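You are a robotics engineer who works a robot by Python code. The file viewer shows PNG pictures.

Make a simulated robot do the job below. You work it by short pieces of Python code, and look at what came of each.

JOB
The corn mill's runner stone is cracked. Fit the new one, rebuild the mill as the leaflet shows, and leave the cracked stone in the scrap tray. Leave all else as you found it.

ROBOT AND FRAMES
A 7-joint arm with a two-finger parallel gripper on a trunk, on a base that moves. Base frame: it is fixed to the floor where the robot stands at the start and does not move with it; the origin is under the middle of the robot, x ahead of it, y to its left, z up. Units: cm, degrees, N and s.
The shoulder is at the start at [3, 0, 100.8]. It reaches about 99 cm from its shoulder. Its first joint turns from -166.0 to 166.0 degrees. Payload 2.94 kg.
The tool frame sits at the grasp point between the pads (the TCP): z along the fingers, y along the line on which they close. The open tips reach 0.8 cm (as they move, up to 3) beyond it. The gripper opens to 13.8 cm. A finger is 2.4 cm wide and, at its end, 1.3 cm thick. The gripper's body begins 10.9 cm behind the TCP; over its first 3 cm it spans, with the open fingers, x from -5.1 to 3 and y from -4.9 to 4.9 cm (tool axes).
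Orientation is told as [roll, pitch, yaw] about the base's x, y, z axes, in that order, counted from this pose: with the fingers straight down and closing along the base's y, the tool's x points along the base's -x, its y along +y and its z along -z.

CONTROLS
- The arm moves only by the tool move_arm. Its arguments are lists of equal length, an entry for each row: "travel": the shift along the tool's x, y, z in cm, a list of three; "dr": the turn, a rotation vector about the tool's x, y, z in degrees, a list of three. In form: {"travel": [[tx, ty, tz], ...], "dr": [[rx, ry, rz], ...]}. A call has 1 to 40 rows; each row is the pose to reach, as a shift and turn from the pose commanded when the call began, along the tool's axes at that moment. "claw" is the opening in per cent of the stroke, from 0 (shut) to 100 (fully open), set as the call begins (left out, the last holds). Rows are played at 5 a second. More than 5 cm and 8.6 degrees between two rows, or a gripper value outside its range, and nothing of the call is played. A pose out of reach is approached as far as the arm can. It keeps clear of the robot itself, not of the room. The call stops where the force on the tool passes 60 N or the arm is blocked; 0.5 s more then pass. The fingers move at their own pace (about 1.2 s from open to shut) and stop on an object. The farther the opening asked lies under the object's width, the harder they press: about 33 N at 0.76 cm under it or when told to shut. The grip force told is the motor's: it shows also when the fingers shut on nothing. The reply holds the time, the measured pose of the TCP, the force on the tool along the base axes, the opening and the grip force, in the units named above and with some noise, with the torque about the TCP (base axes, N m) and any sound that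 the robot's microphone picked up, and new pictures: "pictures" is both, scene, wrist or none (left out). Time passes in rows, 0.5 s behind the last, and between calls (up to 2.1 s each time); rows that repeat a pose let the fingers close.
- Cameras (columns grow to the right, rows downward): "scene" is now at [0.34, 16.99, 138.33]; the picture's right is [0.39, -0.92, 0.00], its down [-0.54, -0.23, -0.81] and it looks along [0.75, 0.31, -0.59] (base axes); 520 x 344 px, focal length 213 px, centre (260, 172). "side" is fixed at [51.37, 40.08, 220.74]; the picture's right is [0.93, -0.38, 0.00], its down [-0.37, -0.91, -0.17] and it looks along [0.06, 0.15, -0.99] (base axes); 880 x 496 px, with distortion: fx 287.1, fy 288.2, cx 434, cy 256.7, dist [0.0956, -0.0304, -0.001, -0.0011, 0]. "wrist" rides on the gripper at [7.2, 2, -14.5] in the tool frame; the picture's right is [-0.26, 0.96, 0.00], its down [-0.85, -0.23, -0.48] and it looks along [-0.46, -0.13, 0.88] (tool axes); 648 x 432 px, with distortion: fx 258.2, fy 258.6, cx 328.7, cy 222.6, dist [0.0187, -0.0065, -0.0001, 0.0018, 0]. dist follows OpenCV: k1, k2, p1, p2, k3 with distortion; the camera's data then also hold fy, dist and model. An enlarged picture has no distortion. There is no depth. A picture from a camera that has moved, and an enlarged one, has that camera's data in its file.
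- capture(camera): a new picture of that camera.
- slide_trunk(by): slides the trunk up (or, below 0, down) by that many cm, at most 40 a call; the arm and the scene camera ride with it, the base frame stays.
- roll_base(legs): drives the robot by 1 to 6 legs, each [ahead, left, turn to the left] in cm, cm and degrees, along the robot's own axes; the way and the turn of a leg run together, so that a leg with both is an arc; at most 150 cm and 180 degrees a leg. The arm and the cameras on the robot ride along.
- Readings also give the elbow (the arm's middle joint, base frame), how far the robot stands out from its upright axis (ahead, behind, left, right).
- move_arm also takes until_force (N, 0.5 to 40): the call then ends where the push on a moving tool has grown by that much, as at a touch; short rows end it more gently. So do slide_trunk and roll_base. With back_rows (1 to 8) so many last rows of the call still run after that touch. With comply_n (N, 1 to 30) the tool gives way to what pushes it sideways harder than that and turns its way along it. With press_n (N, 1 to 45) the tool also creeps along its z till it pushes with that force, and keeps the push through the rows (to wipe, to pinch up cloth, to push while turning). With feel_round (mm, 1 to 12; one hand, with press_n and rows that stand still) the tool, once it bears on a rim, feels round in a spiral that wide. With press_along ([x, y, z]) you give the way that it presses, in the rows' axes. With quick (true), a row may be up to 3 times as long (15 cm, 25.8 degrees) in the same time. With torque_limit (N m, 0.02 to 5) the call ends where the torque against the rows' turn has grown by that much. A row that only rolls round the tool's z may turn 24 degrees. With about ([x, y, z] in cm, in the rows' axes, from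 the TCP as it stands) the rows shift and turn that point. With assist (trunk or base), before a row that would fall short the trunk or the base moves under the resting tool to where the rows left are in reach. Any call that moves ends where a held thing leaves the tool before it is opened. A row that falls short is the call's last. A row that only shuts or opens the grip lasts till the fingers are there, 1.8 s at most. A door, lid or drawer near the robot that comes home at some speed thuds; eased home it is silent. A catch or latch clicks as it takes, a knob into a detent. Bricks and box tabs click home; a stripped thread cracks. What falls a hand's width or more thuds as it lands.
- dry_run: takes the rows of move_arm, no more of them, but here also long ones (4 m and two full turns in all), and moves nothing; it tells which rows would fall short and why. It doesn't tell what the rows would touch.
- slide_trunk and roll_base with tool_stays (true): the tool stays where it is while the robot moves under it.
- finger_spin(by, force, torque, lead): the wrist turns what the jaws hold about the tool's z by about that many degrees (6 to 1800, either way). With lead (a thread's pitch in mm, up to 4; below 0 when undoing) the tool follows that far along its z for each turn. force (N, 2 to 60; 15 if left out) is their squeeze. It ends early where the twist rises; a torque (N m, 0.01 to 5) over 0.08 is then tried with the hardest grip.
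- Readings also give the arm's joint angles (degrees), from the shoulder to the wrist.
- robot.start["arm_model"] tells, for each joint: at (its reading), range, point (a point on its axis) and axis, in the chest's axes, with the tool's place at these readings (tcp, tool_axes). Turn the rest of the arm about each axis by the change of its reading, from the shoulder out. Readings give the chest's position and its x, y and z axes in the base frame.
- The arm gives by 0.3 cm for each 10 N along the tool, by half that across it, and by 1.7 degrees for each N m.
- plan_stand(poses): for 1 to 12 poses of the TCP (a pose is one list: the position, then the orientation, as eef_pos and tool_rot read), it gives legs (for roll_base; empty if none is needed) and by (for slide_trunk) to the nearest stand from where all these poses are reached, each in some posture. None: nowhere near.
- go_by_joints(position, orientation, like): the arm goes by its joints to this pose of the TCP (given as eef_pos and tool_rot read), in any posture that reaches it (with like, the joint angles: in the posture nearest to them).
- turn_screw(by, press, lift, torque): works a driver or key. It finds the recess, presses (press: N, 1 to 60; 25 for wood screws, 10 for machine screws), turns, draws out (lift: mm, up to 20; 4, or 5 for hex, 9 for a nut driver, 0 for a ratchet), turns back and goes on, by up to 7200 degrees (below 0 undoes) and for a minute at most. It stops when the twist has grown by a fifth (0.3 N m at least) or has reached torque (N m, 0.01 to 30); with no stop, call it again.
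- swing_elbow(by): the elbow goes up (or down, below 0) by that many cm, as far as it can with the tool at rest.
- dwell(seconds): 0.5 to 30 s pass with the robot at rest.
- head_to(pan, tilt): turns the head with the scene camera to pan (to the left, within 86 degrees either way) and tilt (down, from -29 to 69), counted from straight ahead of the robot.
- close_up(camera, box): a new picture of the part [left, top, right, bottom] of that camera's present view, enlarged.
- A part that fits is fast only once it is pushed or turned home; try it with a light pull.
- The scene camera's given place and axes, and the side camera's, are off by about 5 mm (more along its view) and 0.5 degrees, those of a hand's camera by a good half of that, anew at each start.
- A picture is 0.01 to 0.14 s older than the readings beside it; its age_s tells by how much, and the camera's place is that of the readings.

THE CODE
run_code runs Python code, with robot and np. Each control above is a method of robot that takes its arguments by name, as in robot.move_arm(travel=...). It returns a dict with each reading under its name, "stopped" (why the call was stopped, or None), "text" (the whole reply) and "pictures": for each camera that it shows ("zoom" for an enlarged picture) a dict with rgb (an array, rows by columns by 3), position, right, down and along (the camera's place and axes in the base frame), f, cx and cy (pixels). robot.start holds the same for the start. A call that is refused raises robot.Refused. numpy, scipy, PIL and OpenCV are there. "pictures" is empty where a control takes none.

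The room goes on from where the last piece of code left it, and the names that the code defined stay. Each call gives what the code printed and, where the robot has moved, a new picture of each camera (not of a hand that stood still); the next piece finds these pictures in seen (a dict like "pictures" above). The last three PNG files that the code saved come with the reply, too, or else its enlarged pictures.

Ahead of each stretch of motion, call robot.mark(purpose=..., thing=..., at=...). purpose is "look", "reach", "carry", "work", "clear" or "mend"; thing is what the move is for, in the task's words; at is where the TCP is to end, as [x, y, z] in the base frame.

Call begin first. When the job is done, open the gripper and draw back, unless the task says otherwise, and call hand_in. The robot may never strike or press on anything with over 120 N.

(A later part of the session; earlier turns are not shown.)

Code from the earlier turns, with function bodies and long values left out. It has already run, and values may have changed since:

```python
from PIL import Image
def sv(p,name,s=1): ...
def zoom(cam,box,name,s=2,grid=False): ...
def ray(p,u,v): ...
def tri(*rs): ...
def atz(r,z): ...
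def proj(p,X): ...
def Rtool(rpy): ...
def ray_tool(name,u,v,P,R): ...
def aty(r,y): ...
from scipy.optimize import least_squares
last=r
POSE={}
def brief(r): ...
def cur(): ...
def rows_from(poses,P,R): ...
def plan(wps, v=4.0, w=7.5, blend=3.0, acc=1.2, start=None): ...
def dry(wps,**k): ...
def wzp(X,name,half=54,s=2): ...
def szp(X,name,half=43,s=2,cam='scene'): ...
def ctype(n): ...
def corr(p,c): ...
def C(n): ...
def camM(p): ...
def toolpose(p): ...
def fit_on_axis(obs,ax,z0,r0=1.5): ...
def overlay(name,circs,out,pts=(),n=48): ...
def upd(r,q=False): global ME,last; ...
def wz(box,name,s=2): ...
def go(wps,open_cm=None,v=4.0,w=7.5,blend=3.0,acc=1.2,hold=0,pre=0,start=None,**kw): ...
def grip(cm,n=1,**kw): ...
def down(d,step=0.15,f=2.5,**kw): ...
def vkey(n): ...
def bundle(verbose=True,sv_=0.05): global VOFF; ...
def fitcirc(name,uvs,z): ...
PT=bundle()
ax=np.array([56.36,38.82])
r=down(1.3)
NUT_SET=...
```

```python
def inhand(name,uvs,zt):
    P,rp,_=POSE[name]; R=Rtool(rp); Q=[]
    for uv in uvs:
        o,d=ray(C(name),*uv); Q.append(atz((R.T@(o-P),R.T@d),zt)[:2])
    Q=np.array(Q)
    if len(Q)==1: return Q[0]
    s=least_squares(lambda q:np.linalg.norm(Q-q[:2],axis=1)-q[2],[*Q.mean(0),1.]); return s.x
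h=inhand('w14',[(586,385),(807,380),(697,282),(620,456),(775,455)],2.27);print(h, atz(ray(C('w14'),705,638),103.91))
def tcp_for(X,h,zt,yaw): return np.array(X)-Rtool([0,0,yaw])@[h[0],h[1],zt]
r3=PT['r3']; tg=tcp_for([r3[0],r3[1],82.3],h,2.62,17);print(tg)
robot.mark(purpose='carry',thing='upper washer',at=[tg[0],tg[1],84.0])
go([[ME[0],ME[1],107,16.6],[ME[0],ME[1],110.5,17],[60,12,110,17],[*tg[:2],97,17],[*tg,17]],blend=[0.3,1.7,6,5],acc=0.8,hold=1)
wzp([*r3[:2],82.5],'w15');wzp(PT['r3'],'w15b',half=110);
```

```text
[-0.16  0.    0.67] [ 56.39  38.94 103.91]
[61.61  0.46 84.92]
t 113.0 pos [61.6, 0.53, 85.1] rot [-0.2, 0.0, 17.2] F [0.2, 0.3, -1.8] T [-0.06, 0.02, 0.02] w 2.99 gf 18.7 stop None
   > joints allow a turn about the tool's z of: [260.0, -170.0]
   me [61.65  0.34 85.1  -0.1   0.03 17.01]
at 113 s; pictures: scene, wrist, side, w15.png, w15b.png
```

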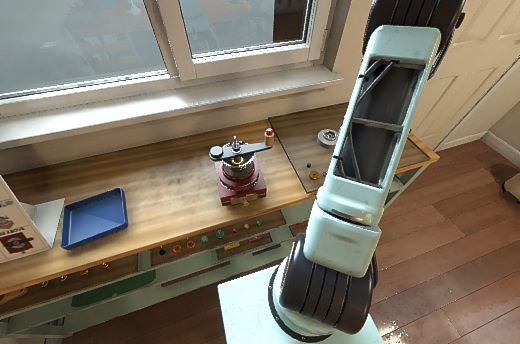

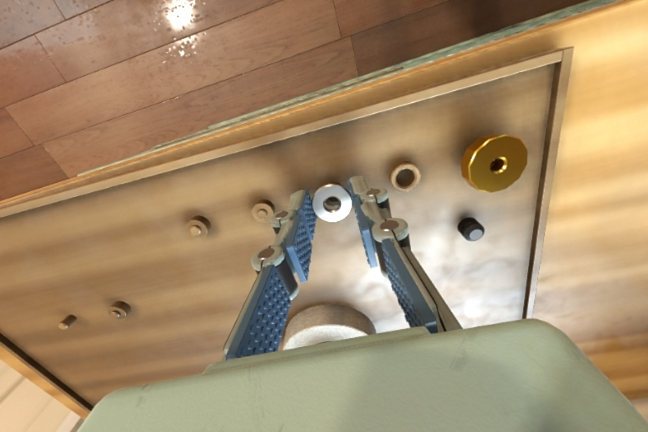

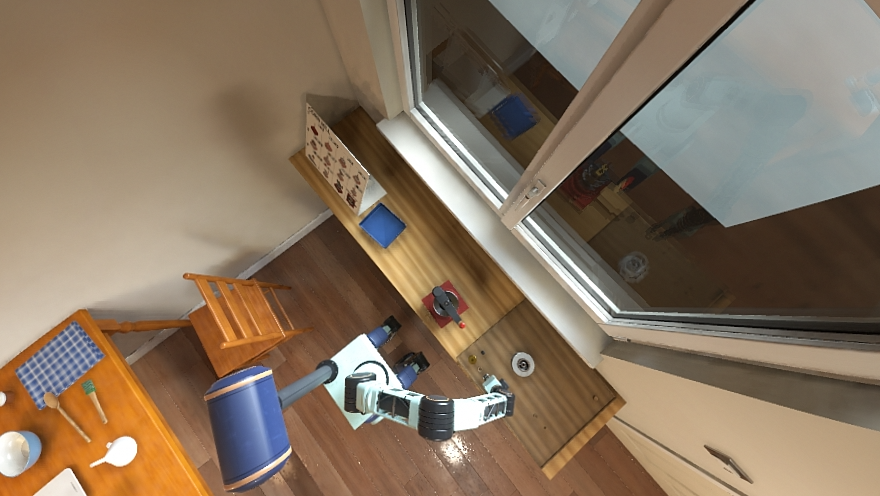

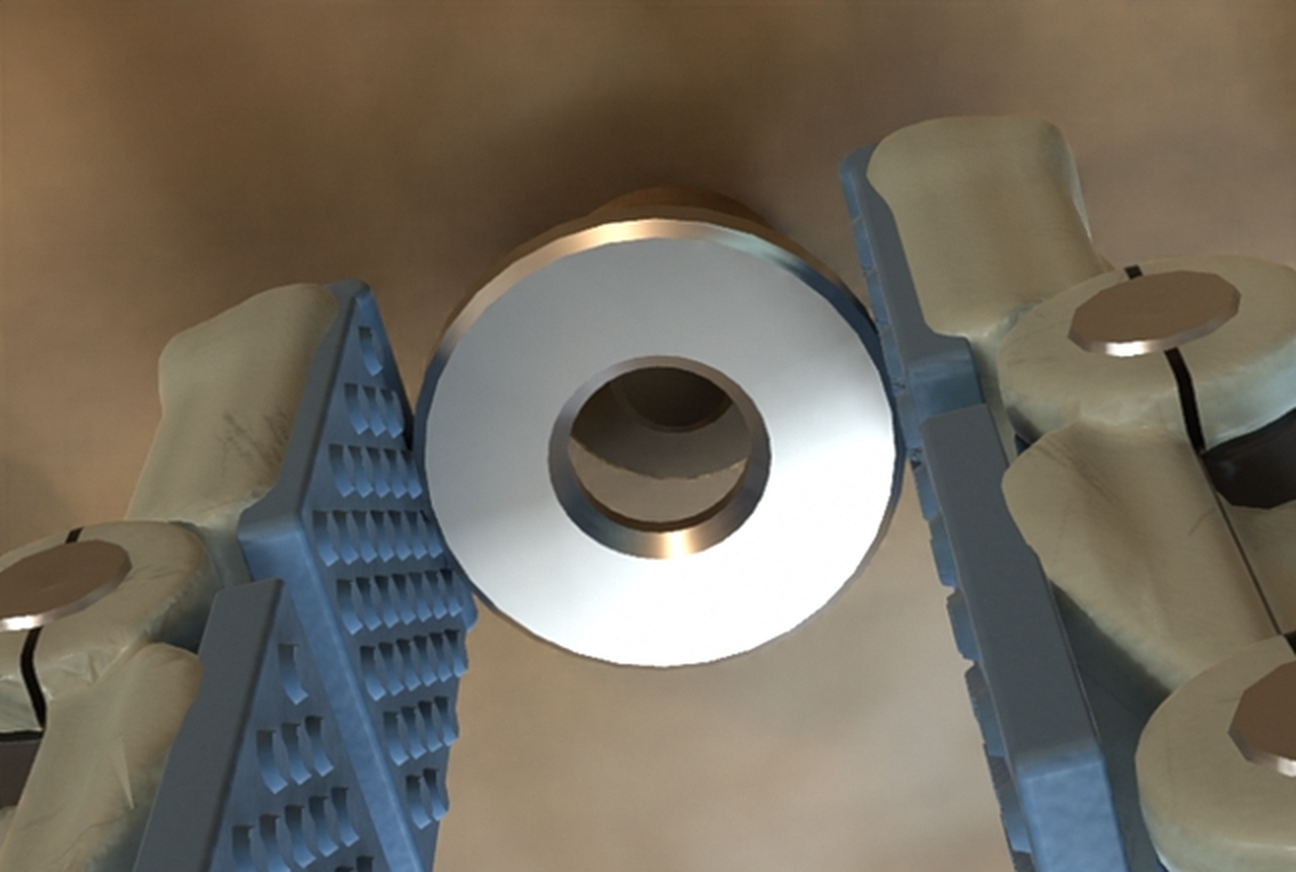

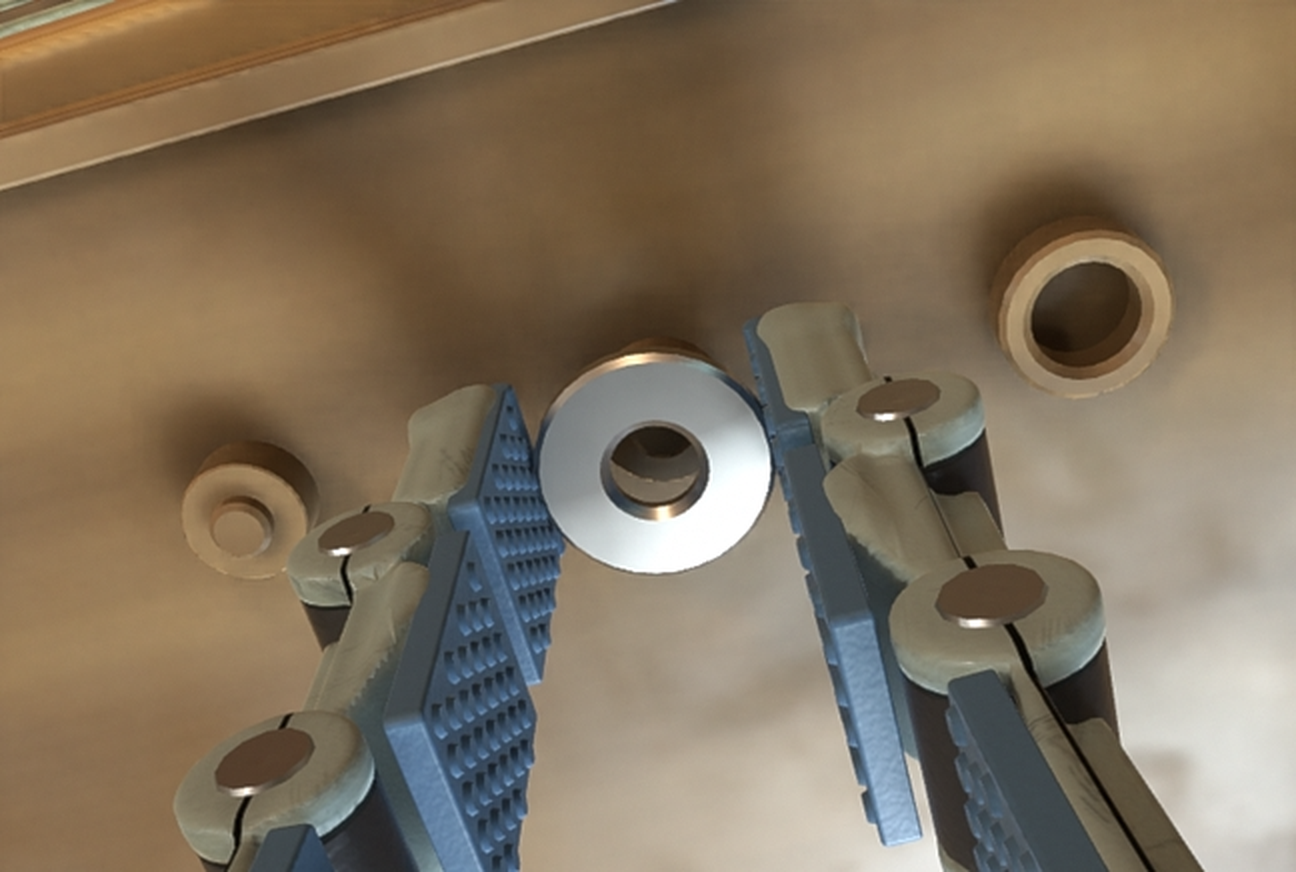

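```python
e=np.mean([atz(ray(C('w15b'),1086,314),PT['r2'][2])-PT['r2'],atz(ray(C('w15b'),238,533),PT['r4'][2])-PT['r4']],0)
wc=fitcirc('w15',[(548,456),(771,452),(660,354),(663,559)],ME[2]-2.27)[0]
d=(PT['r3']+e)[:2]-wc[:2]; print(e,wc,d)
def down(d,step=0.15,f=2.5,dxy=(0,0),nl=2,dyaw=0,**kw):
    n=int(np.ceil(d/step)); R=Rtool(ME[3:])
    tr=[(R.T@np.r_[np.array(dxy)*min(1,(i+1)/nl),-d*(i+1)/n]).tolist() for i in range(n)]
    return upd(robot.move_arm(travel=tr,dr=[[0,0,-dyaw*min(1,(i+1)/nl)] for i in range(n)],until_force=f,**kw))
r=down(1.6,dxy=d,nl=1)
wzp([*r3[:2],81.8],'w16');
```

```text
[-0.05 -0.03  0.  ] [61.8   0.39  0.67] [-0.09  0.08]
t 115.2 pos [61.63, 0.62, 84.38] rot [-0.2, 0.1, 17.2] F [-0.3, -0.8, 0.2] T [0.01, 0.01, -0.01] w 2.99 gf 19.3 stop stopped in row 8: the force on the tool changed by as much as was asked; the commanded pose now lies on the row's line, as far along as the tool got
   > joints allow a turn about the tool's z of: [260.0, -170.0]
   > stopped in row 8: the force on the tool changed by as much as was asked; the commanded pose now lies on the row's line, as far along as the tool got
   me [61.66  0.48 84.22 -0.17  0.08 17.1 ]
at 115 s; pictures: scene, wrist, side, w16.png
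```

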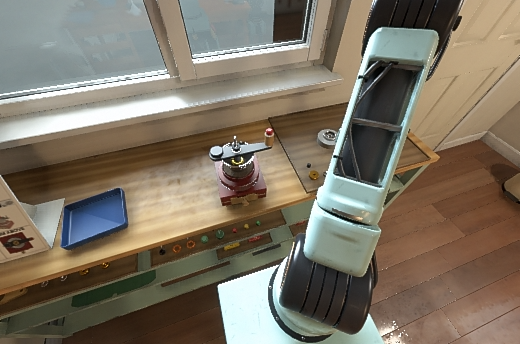

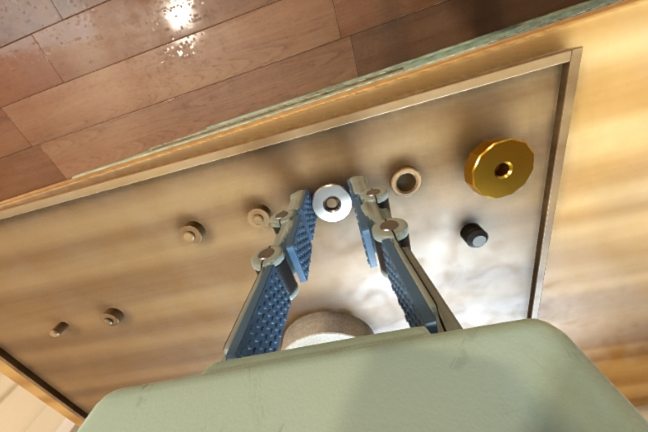

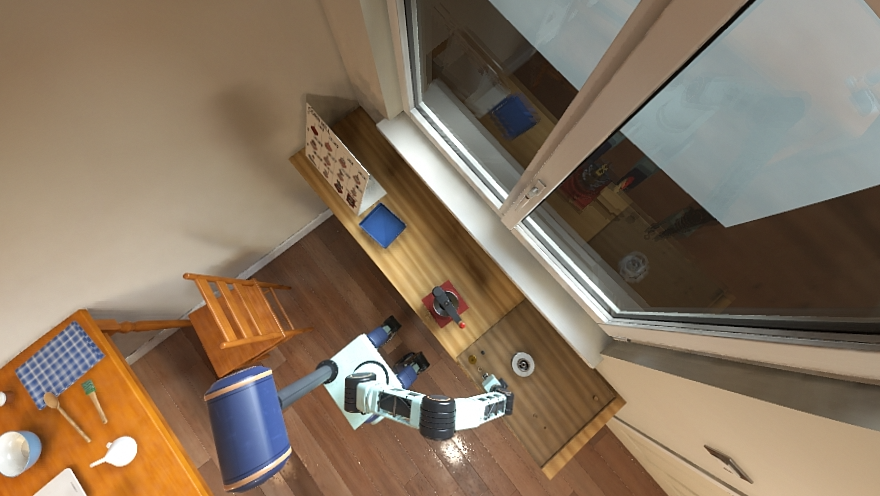

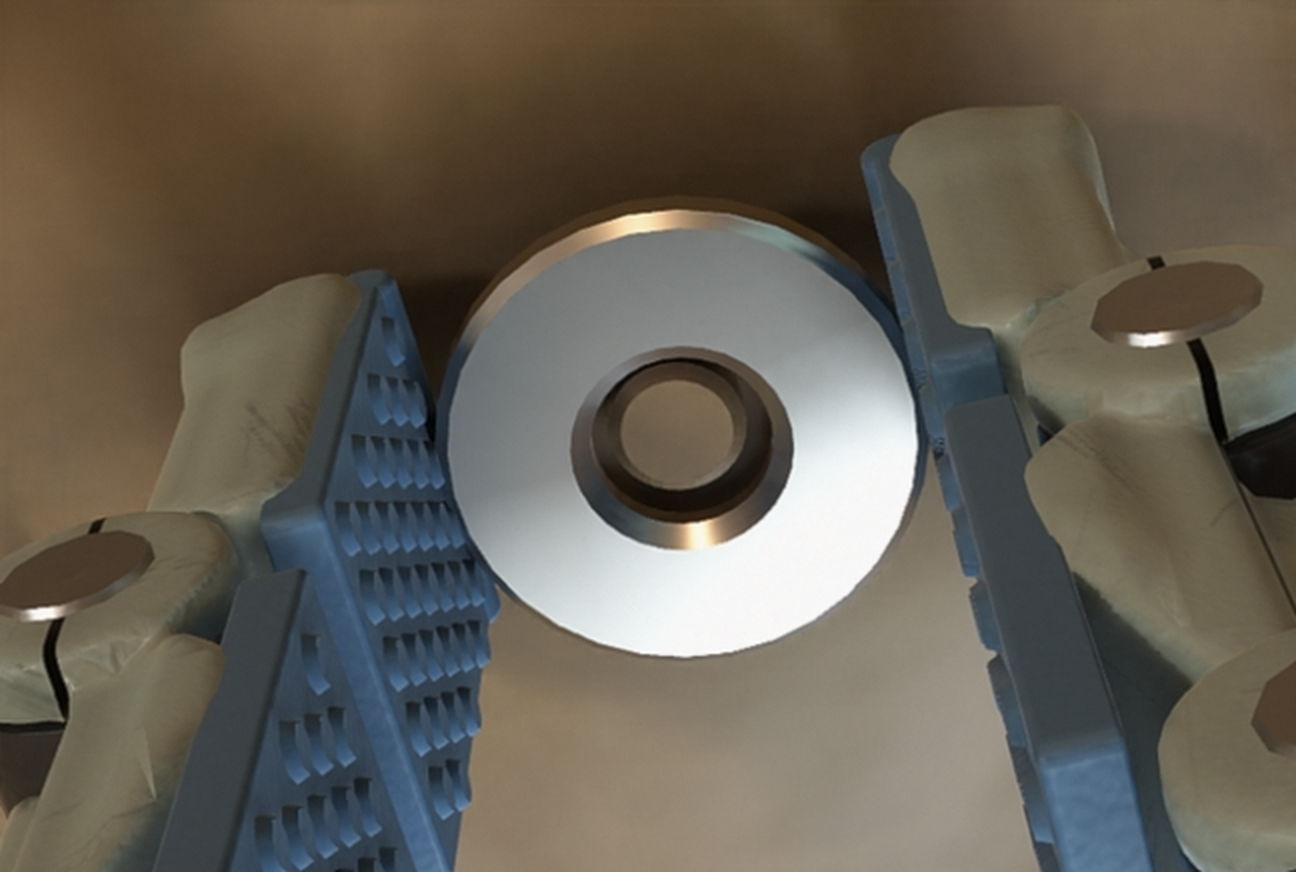

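```python
W1_SET=ME.copy()
robot.mark(purpose='clear',thing='upper washer',at=ME[:3].tolist())
grip(4.0); wzp([*r3[:2],81.8],'w17')
ax=np.array([56.38,38.85])
robot.mark(purpose='reach',thing='black spacer',at=[*ax,102.25])
b=np.array([-0.1,-0.03])
go([[ME[0],ME[1],98,17],[60,14,111,17],[*(ax+b),111,17],[*(ax+b),102.35,17]],blend=[5,5,2.5],hold=1)
wzp([*ax,101],'w18');szp([*ax,101],'s18');
```

```text
t 115.8 pos [61.63, 0.63, 84.37] rot [-0.2, 0.1, 17.2] F [-0.6, 0.5, 0.2] T [-0.05, 0.0, -0.04] w 3.96 gf 0.0 stop None
   > mean force: [0.21, 0.09, 0.26]
   > joints allow a turn about the tool's z of: [260.0, -170.0]
   me [61.66  0.48 84.22 -0.17  0.08 17.1 ]
t 120.3 pos [56.27, 38.61, 102.53] rot [0.2, -0.2, 17.1] F [-0.1, 0.0, 0.5] T [-0.01, 0.0, 0.0] w 3.96 gf 0.0 stop None
   > joints allow a turn about the tool's z of: [170.0, -230.0]
   me [ 56.27  38.49 102.38   0.22  -0.13  17.21]
at 120 s; pictures: scene, wrist, side, w17.png, w18.png, s18.png
```

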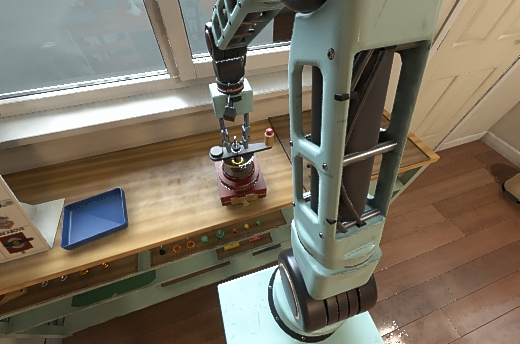

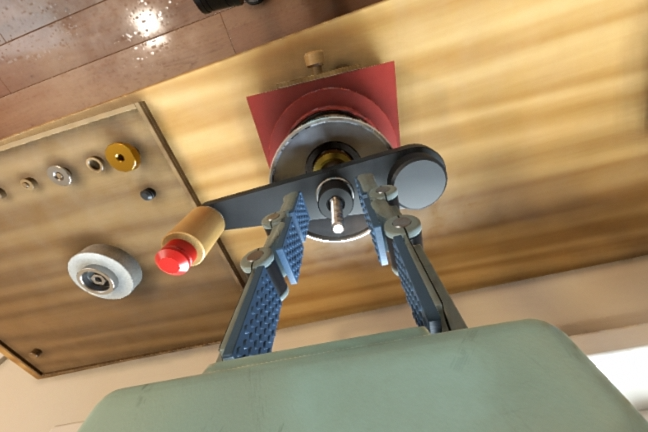

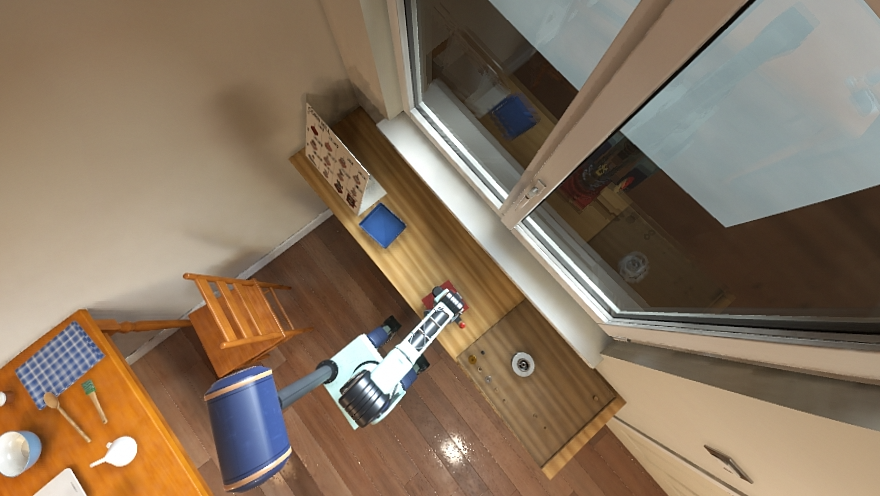

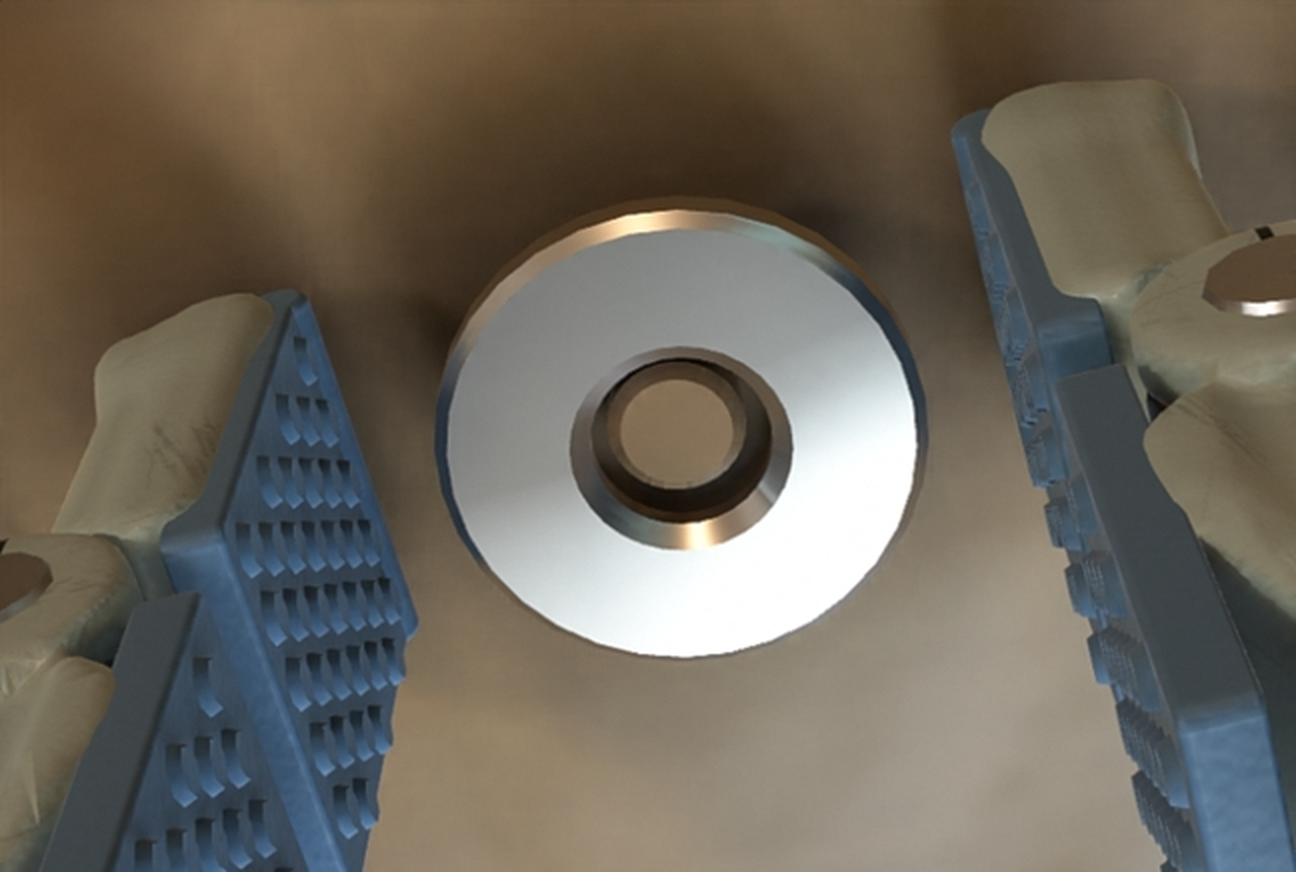

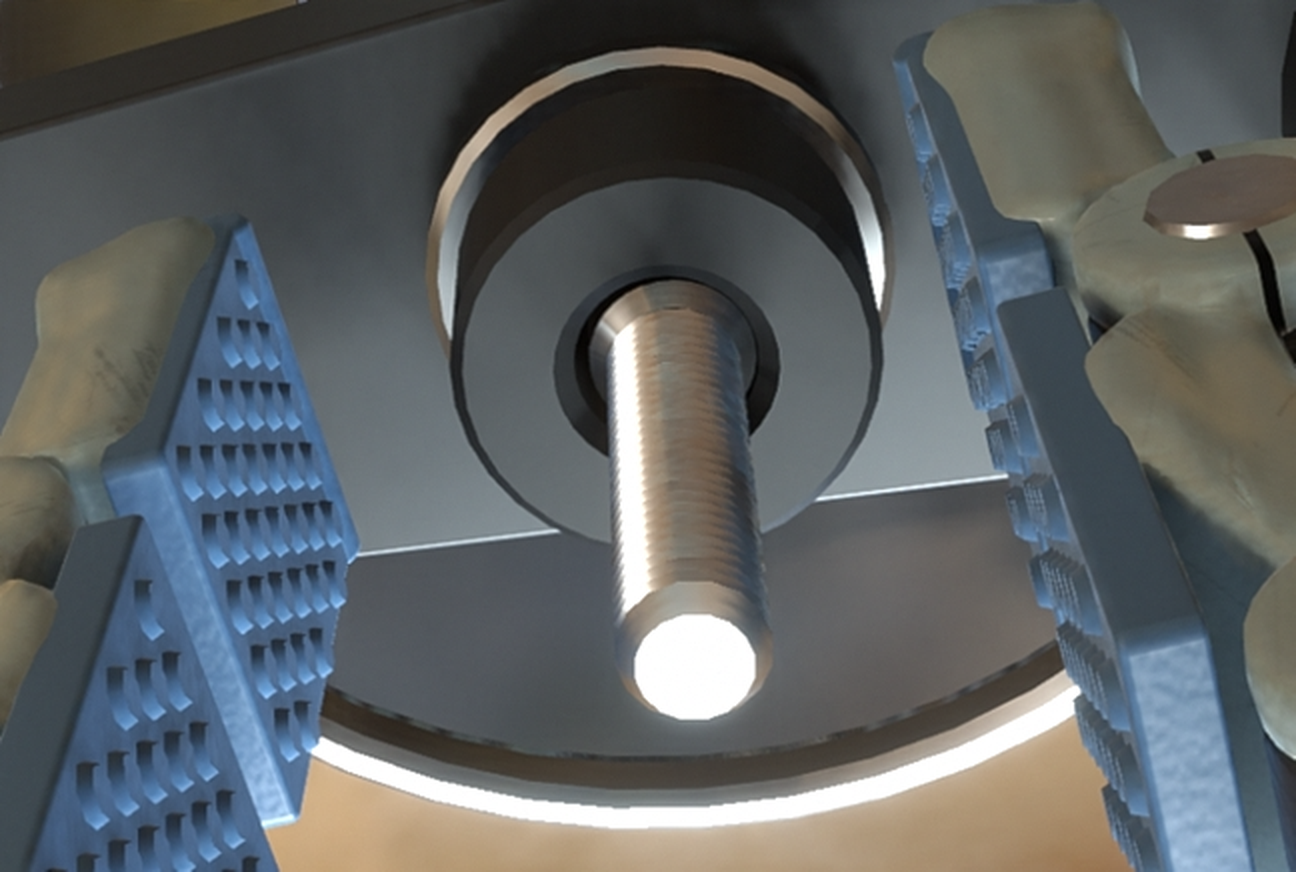

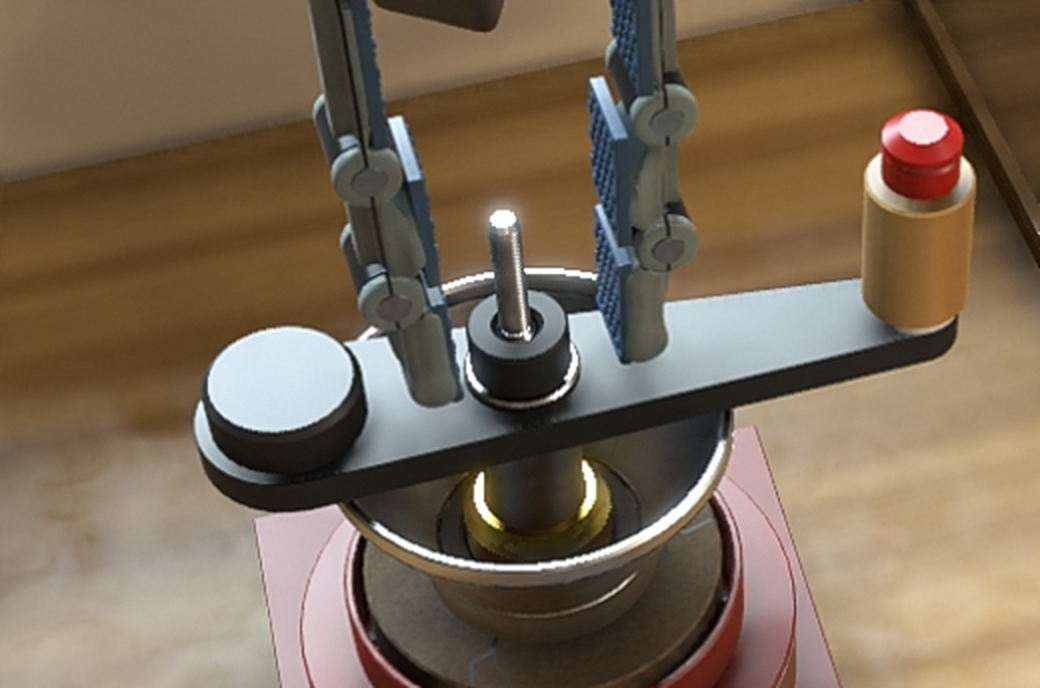

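```python
c=fitcirc('w18',[(554,370),(780,365),(665,264),(600,450),(755,430)],100.4)[0];print(c,atz(ray(C('w18'),695,666),103.91))
go([[*c[:2],102.3,ME[5]]],open_cm=3.3)
grip(2.0); SP_GRIP=ME.copy(); wzp([*ax,101],'w19')
if 2.3<last['gripper_width']<2.85:
    spxy=[66.3,5.6]; zs=80.7+(ME[2]-98.95)
    robot.mark(purpose='carry',thing='black spacer',at=[*spxy,zs])
    go([[ME[0],ME[1],108,ME[5]],[ME[0],ME[1],111.5,17],[63,14,110.5,17],[*spxy,97,17],[*spxy,zs+0.9,17]],blend=[0.3,1.7,6,5],acc=0.7)
    r=down(1.6)
    wzp([*ME[:2],82],'w20');
```

```text
[56.26 38.79  0.67] [ 56.26  38.84 103.91]
t 121.1 pos [56.25, 38.91, 102.57] rot [-0.3, -0.1, 17.1] F [0.0, -0.7, -0.1] T [-0.02, -0.04, -0.01] w 3.26 gf 0.0 stop None
   > joints allow a turn about the tool's z of: [170.0, -230.0]
   me [ 56.26  38.85 102.45  -0.22  -0.05  17.1 ]
t 122.2 pos [56.26, 38.88, 102.57] rot [-0.3, -0.1, 17.1] F [0.4, -0.6, -0.7] T [-0.03, 0.01, -0.03] w 2.63 gf 19.2 stop None
   > mean force: [0.01, -0.22, 0.35]
   > joints allow a turn about the tool's z of: [170.0, -230.0]
   me [ 56.27  38.81 102.44  -0.24  -0.04  17.09]
t 127.0 pos [66.15, 5.89, 84.87] rot [0.1, 0.1, 17.0] F [-0.2, 0.5, -0.1] T [0.01, 0.03, 0.0] w 2.63 gf 19.0 stop None
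   > joints allow a turn about the tool's z of: [250.0, -180.0]
   me [66.21  5.88 84.98  0.16 -0.04 16.96]
t 128.8 pos [66.15, 5.96, 84.35] rot [0.0, 0.0, 17.0] F [0.4, -0.4, -0.1] T [-0.01, -0.01, 0.04] w 2.63 gf 19.2 stop stopped in row 7: the force on the tool changed by as much as was asked; the commanded pose now lies on the row's line, as far along as the tool got
   > joints allow a turn about the tool's z of: [250.0, -180.0]
   > stopped in row 7: the force on the tool changed by as much as was asked; the commanded pose now lies on the row's line, as far along as the tool got
   me [66.04  5.72 84.25  0.09  0.03 17.09]
at 129 s; pictures: scene, wrist, side, w19.png, w20.png
```

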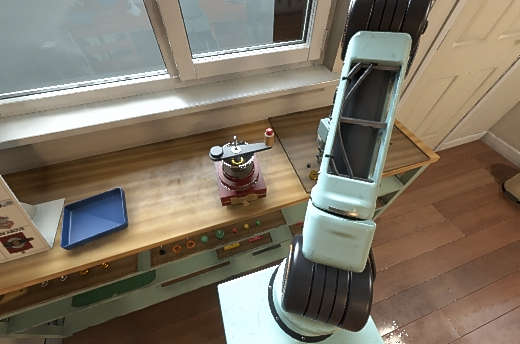

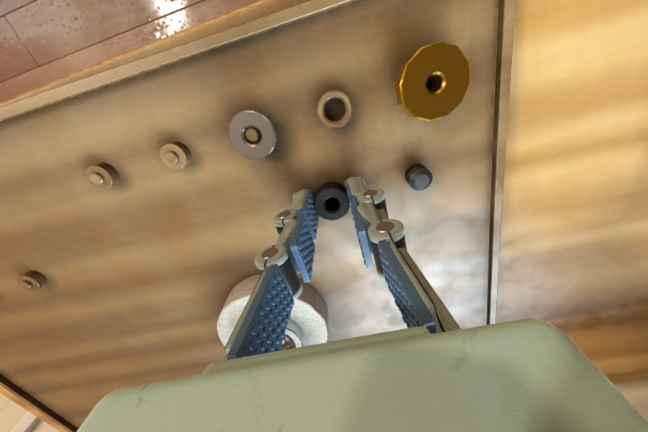

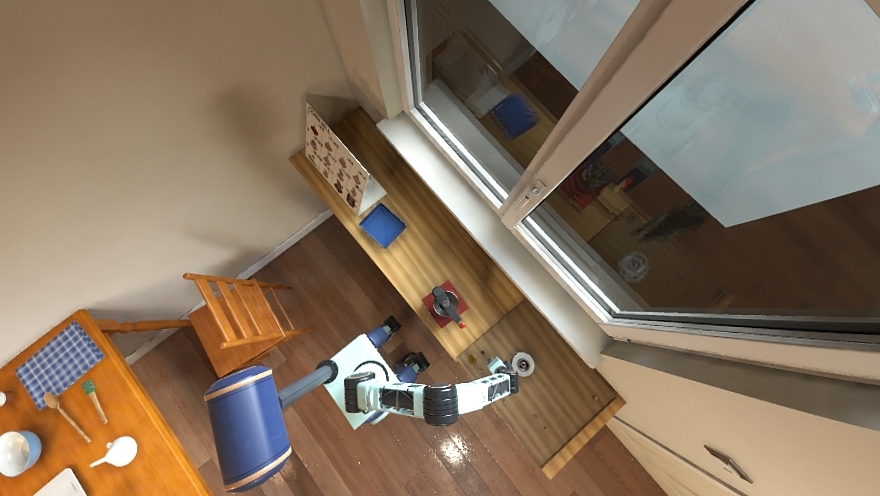

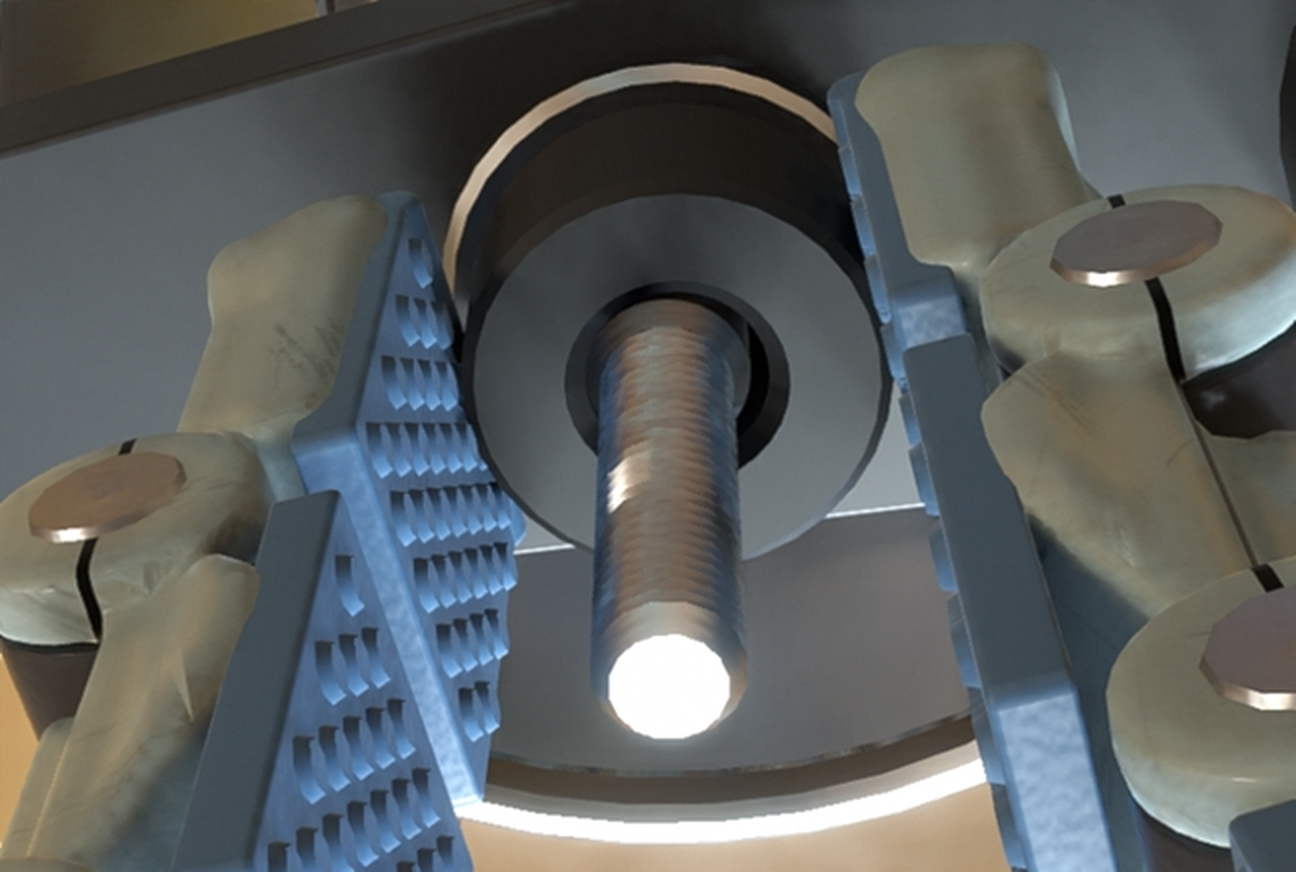

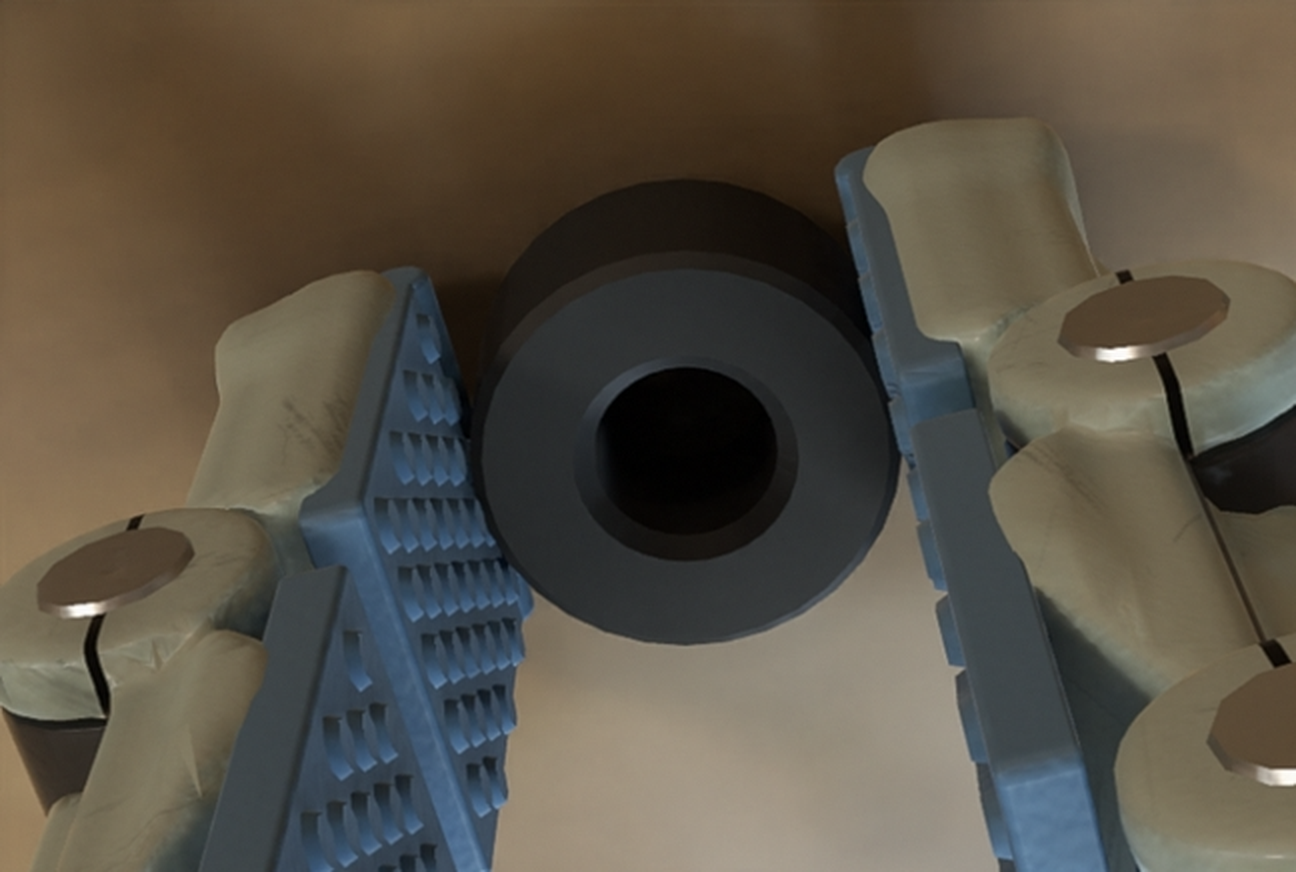

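```python
SP_SET=ME.copy()
robot.mark(purpose='clear',thing='black spacer',at=ME[:3].tolist())
grip(4.2); wzp([*ME[:2],82],'w21'); wzp([*NUT_SET[:2],83],'w21n',half=70)
def line_x(n1,a,b,n2,uvs):
    o,d1=ray(C(n1),*a);_,d2=ray(C(n1),*b);nn=np.cross(d1,d2)
    out=[]
    for uv in uvs:
        p,d=ray(C(n2),*uv); out.append(p+d*((o-p)@nn)/(d@nn))
    return np.array(out)
print(line_x('w9b',(85,792),(1290,868),'w13',[(395,555),(1100,468)]))
print(line_x('w9b',(85,792),(1290,868),'w18',[(360,554),(1005,475)]))
print(line_x('w10',(0,339),(535,0),'w18',[(360,554),(1005,475)]))
print(line_x('w10',(0,339),(535,0),'w8',[(0,373),(1075,436)]))
szp([*ax,101],'s21')
overlay('s21',[[*ax,98.95,1.5],[*ax,98.6,1.5]],'o1',[PT['spin']])
Image.open('o1.png').crop((380,200,660,480)).resize((980,980),Image.BICUBIC).save('o1.png')
```

```text
t 129.4 pos [66.15, 5.96, 84.35] rot [0.0, 0.0, 17.0] F [-0.2, -0.2, 0.2] T [-0.01, -0.04, 0.03] w 4.19 gf 0.0 stop None
   > mean force: [0.04, 0.0, 0.24]
   > joints allow a turn about the tool's z of: [250.0, -180.0]
   me [66.04  5.73 84.25  0.09  0.04 17.09]
[[58.69 36.97 98.59]
 [57.87 41.74 98.59]]
[[58.65 36.86 98.38]
 [57.9  41.21 98.38]]
[[58.64 36.86 98.4 ]
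 [57.9  41.21 98.38]]
[[59.14 34.13 98.57]
 [57.72 42.52 98.58]]
at 129 s; pictures: scene, wrist, side, w21n.png, s21.png, o1.png
```

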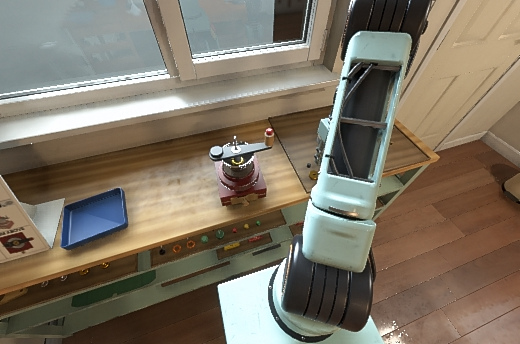

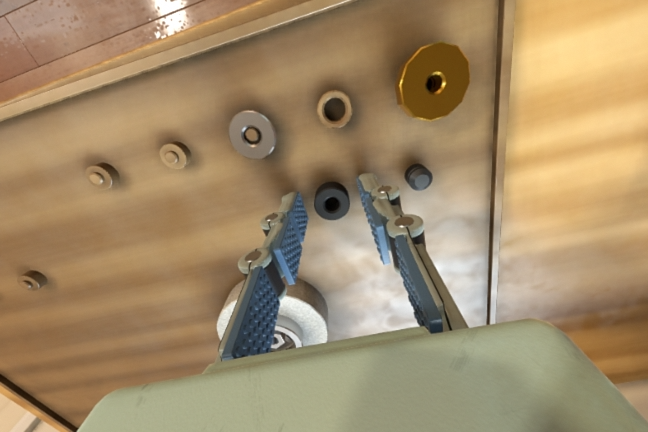

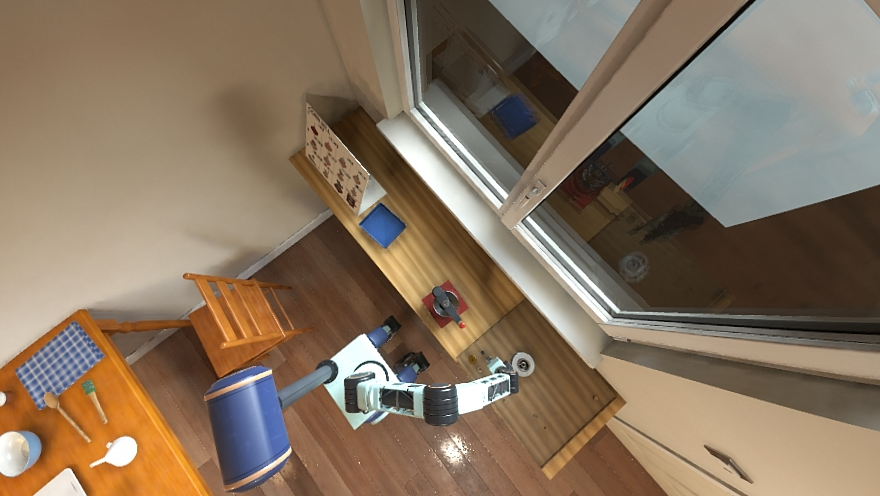

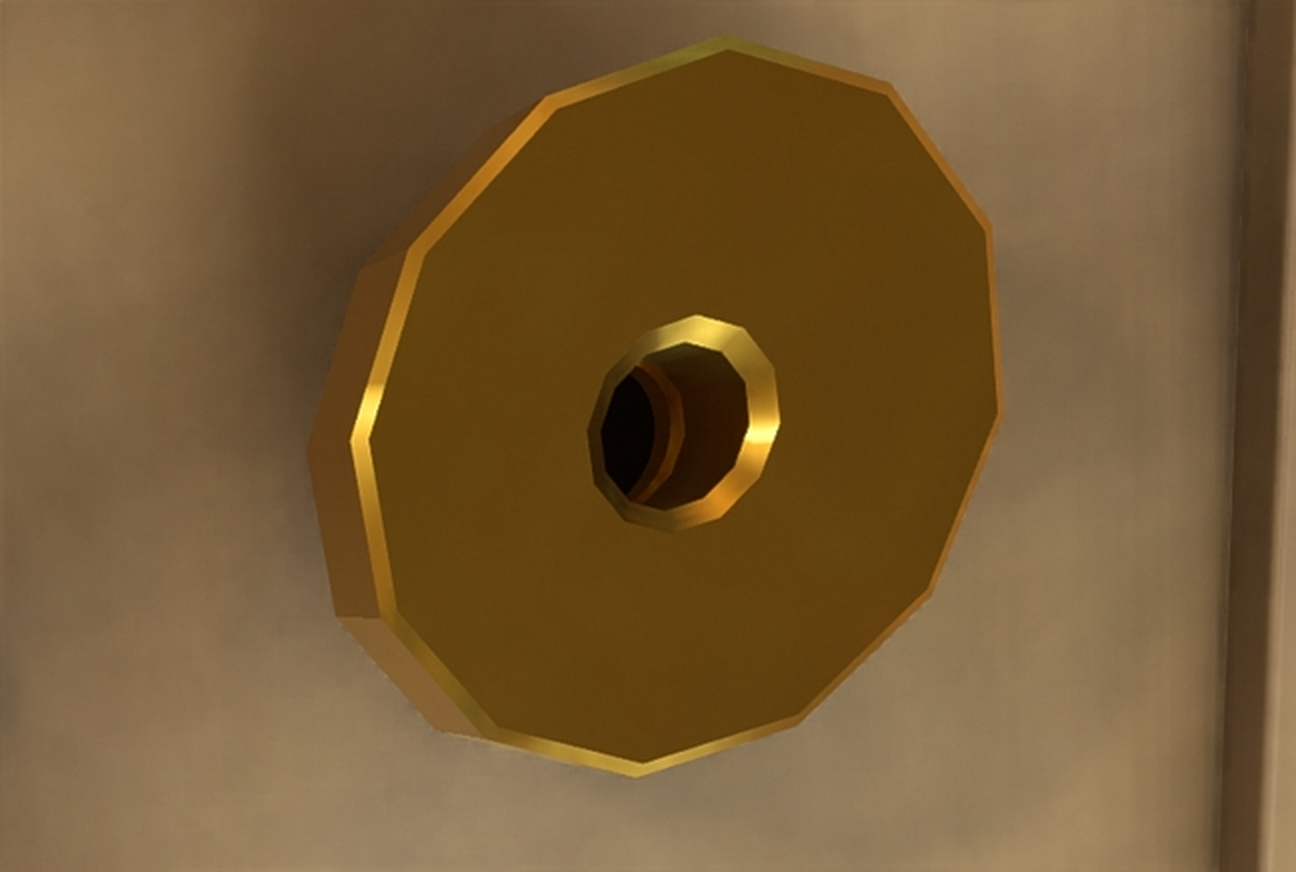

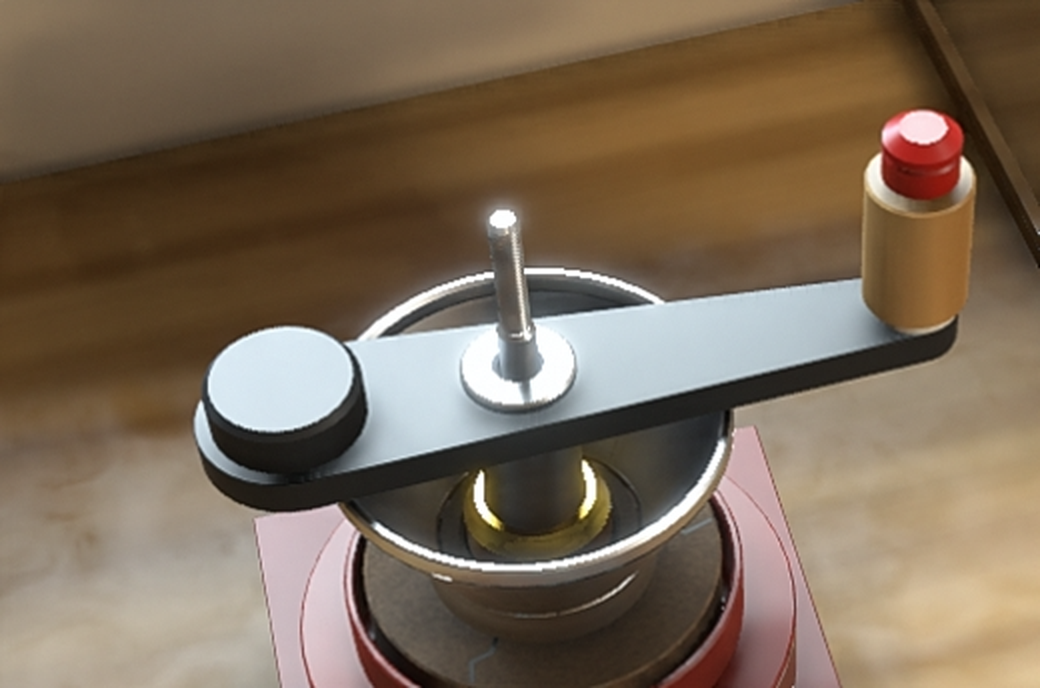

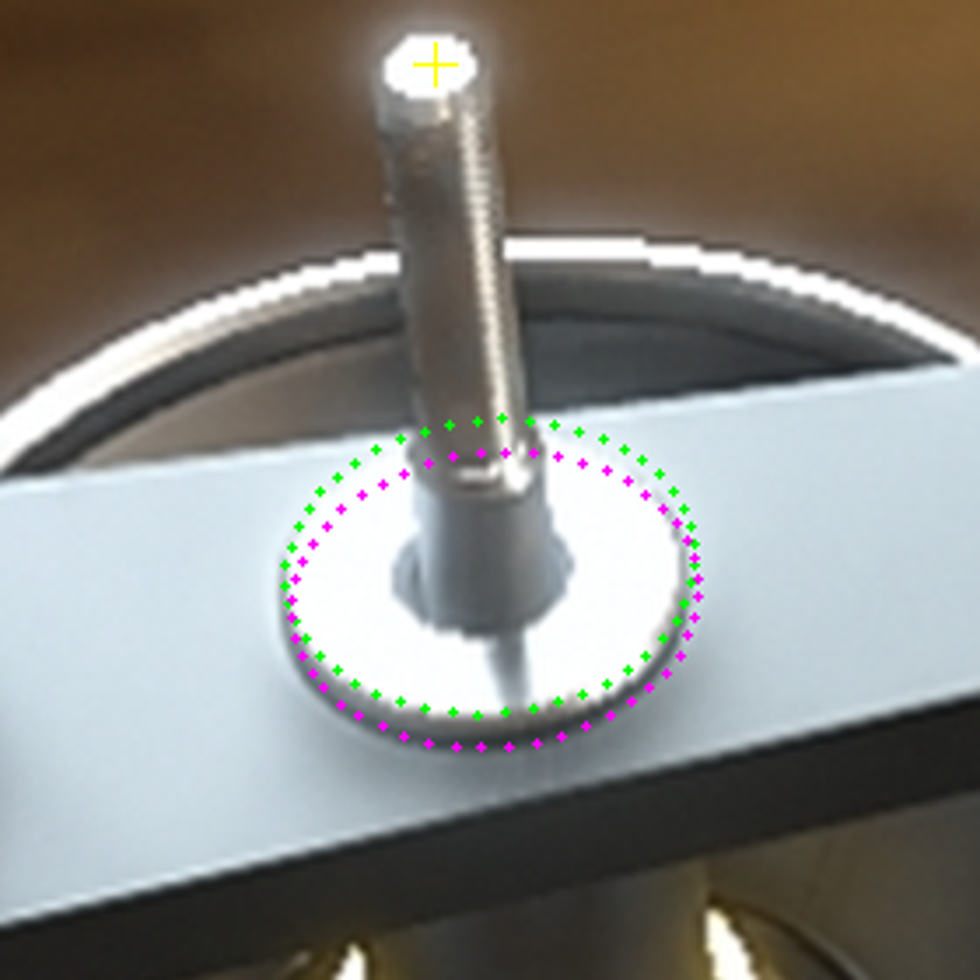

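```python
ax=np.array([56.35,38.85])
robot.mark(purpose='reach',thing='lower washer',at=[*ax,101.5])
go([[ME[0],ME[1],98,17],[62,16,111,16],[*ax,111,14.3],[*ax,102.3,14.3]],blend=[5,5,2.5],hold=1,open_cm=3.8)
wzp([*ax,100.5],'w22');
```

```text
t 133.5 pos [56.69, 39.18, 102.4] rot [0.3, 0.0, 14.0] F [-0.4, -0.3, 0.0] T [0.01, 0.0, -0.01] w 3.8 gf 0.2 stop None
   > joints allow a turn about the tool's z of: [170.0, -190.0]
   me [ 56.65  39.01 102.42   0.31   0.03  14.  ]
at 134 s; pictures: scene, wrist, side, w22.png
```

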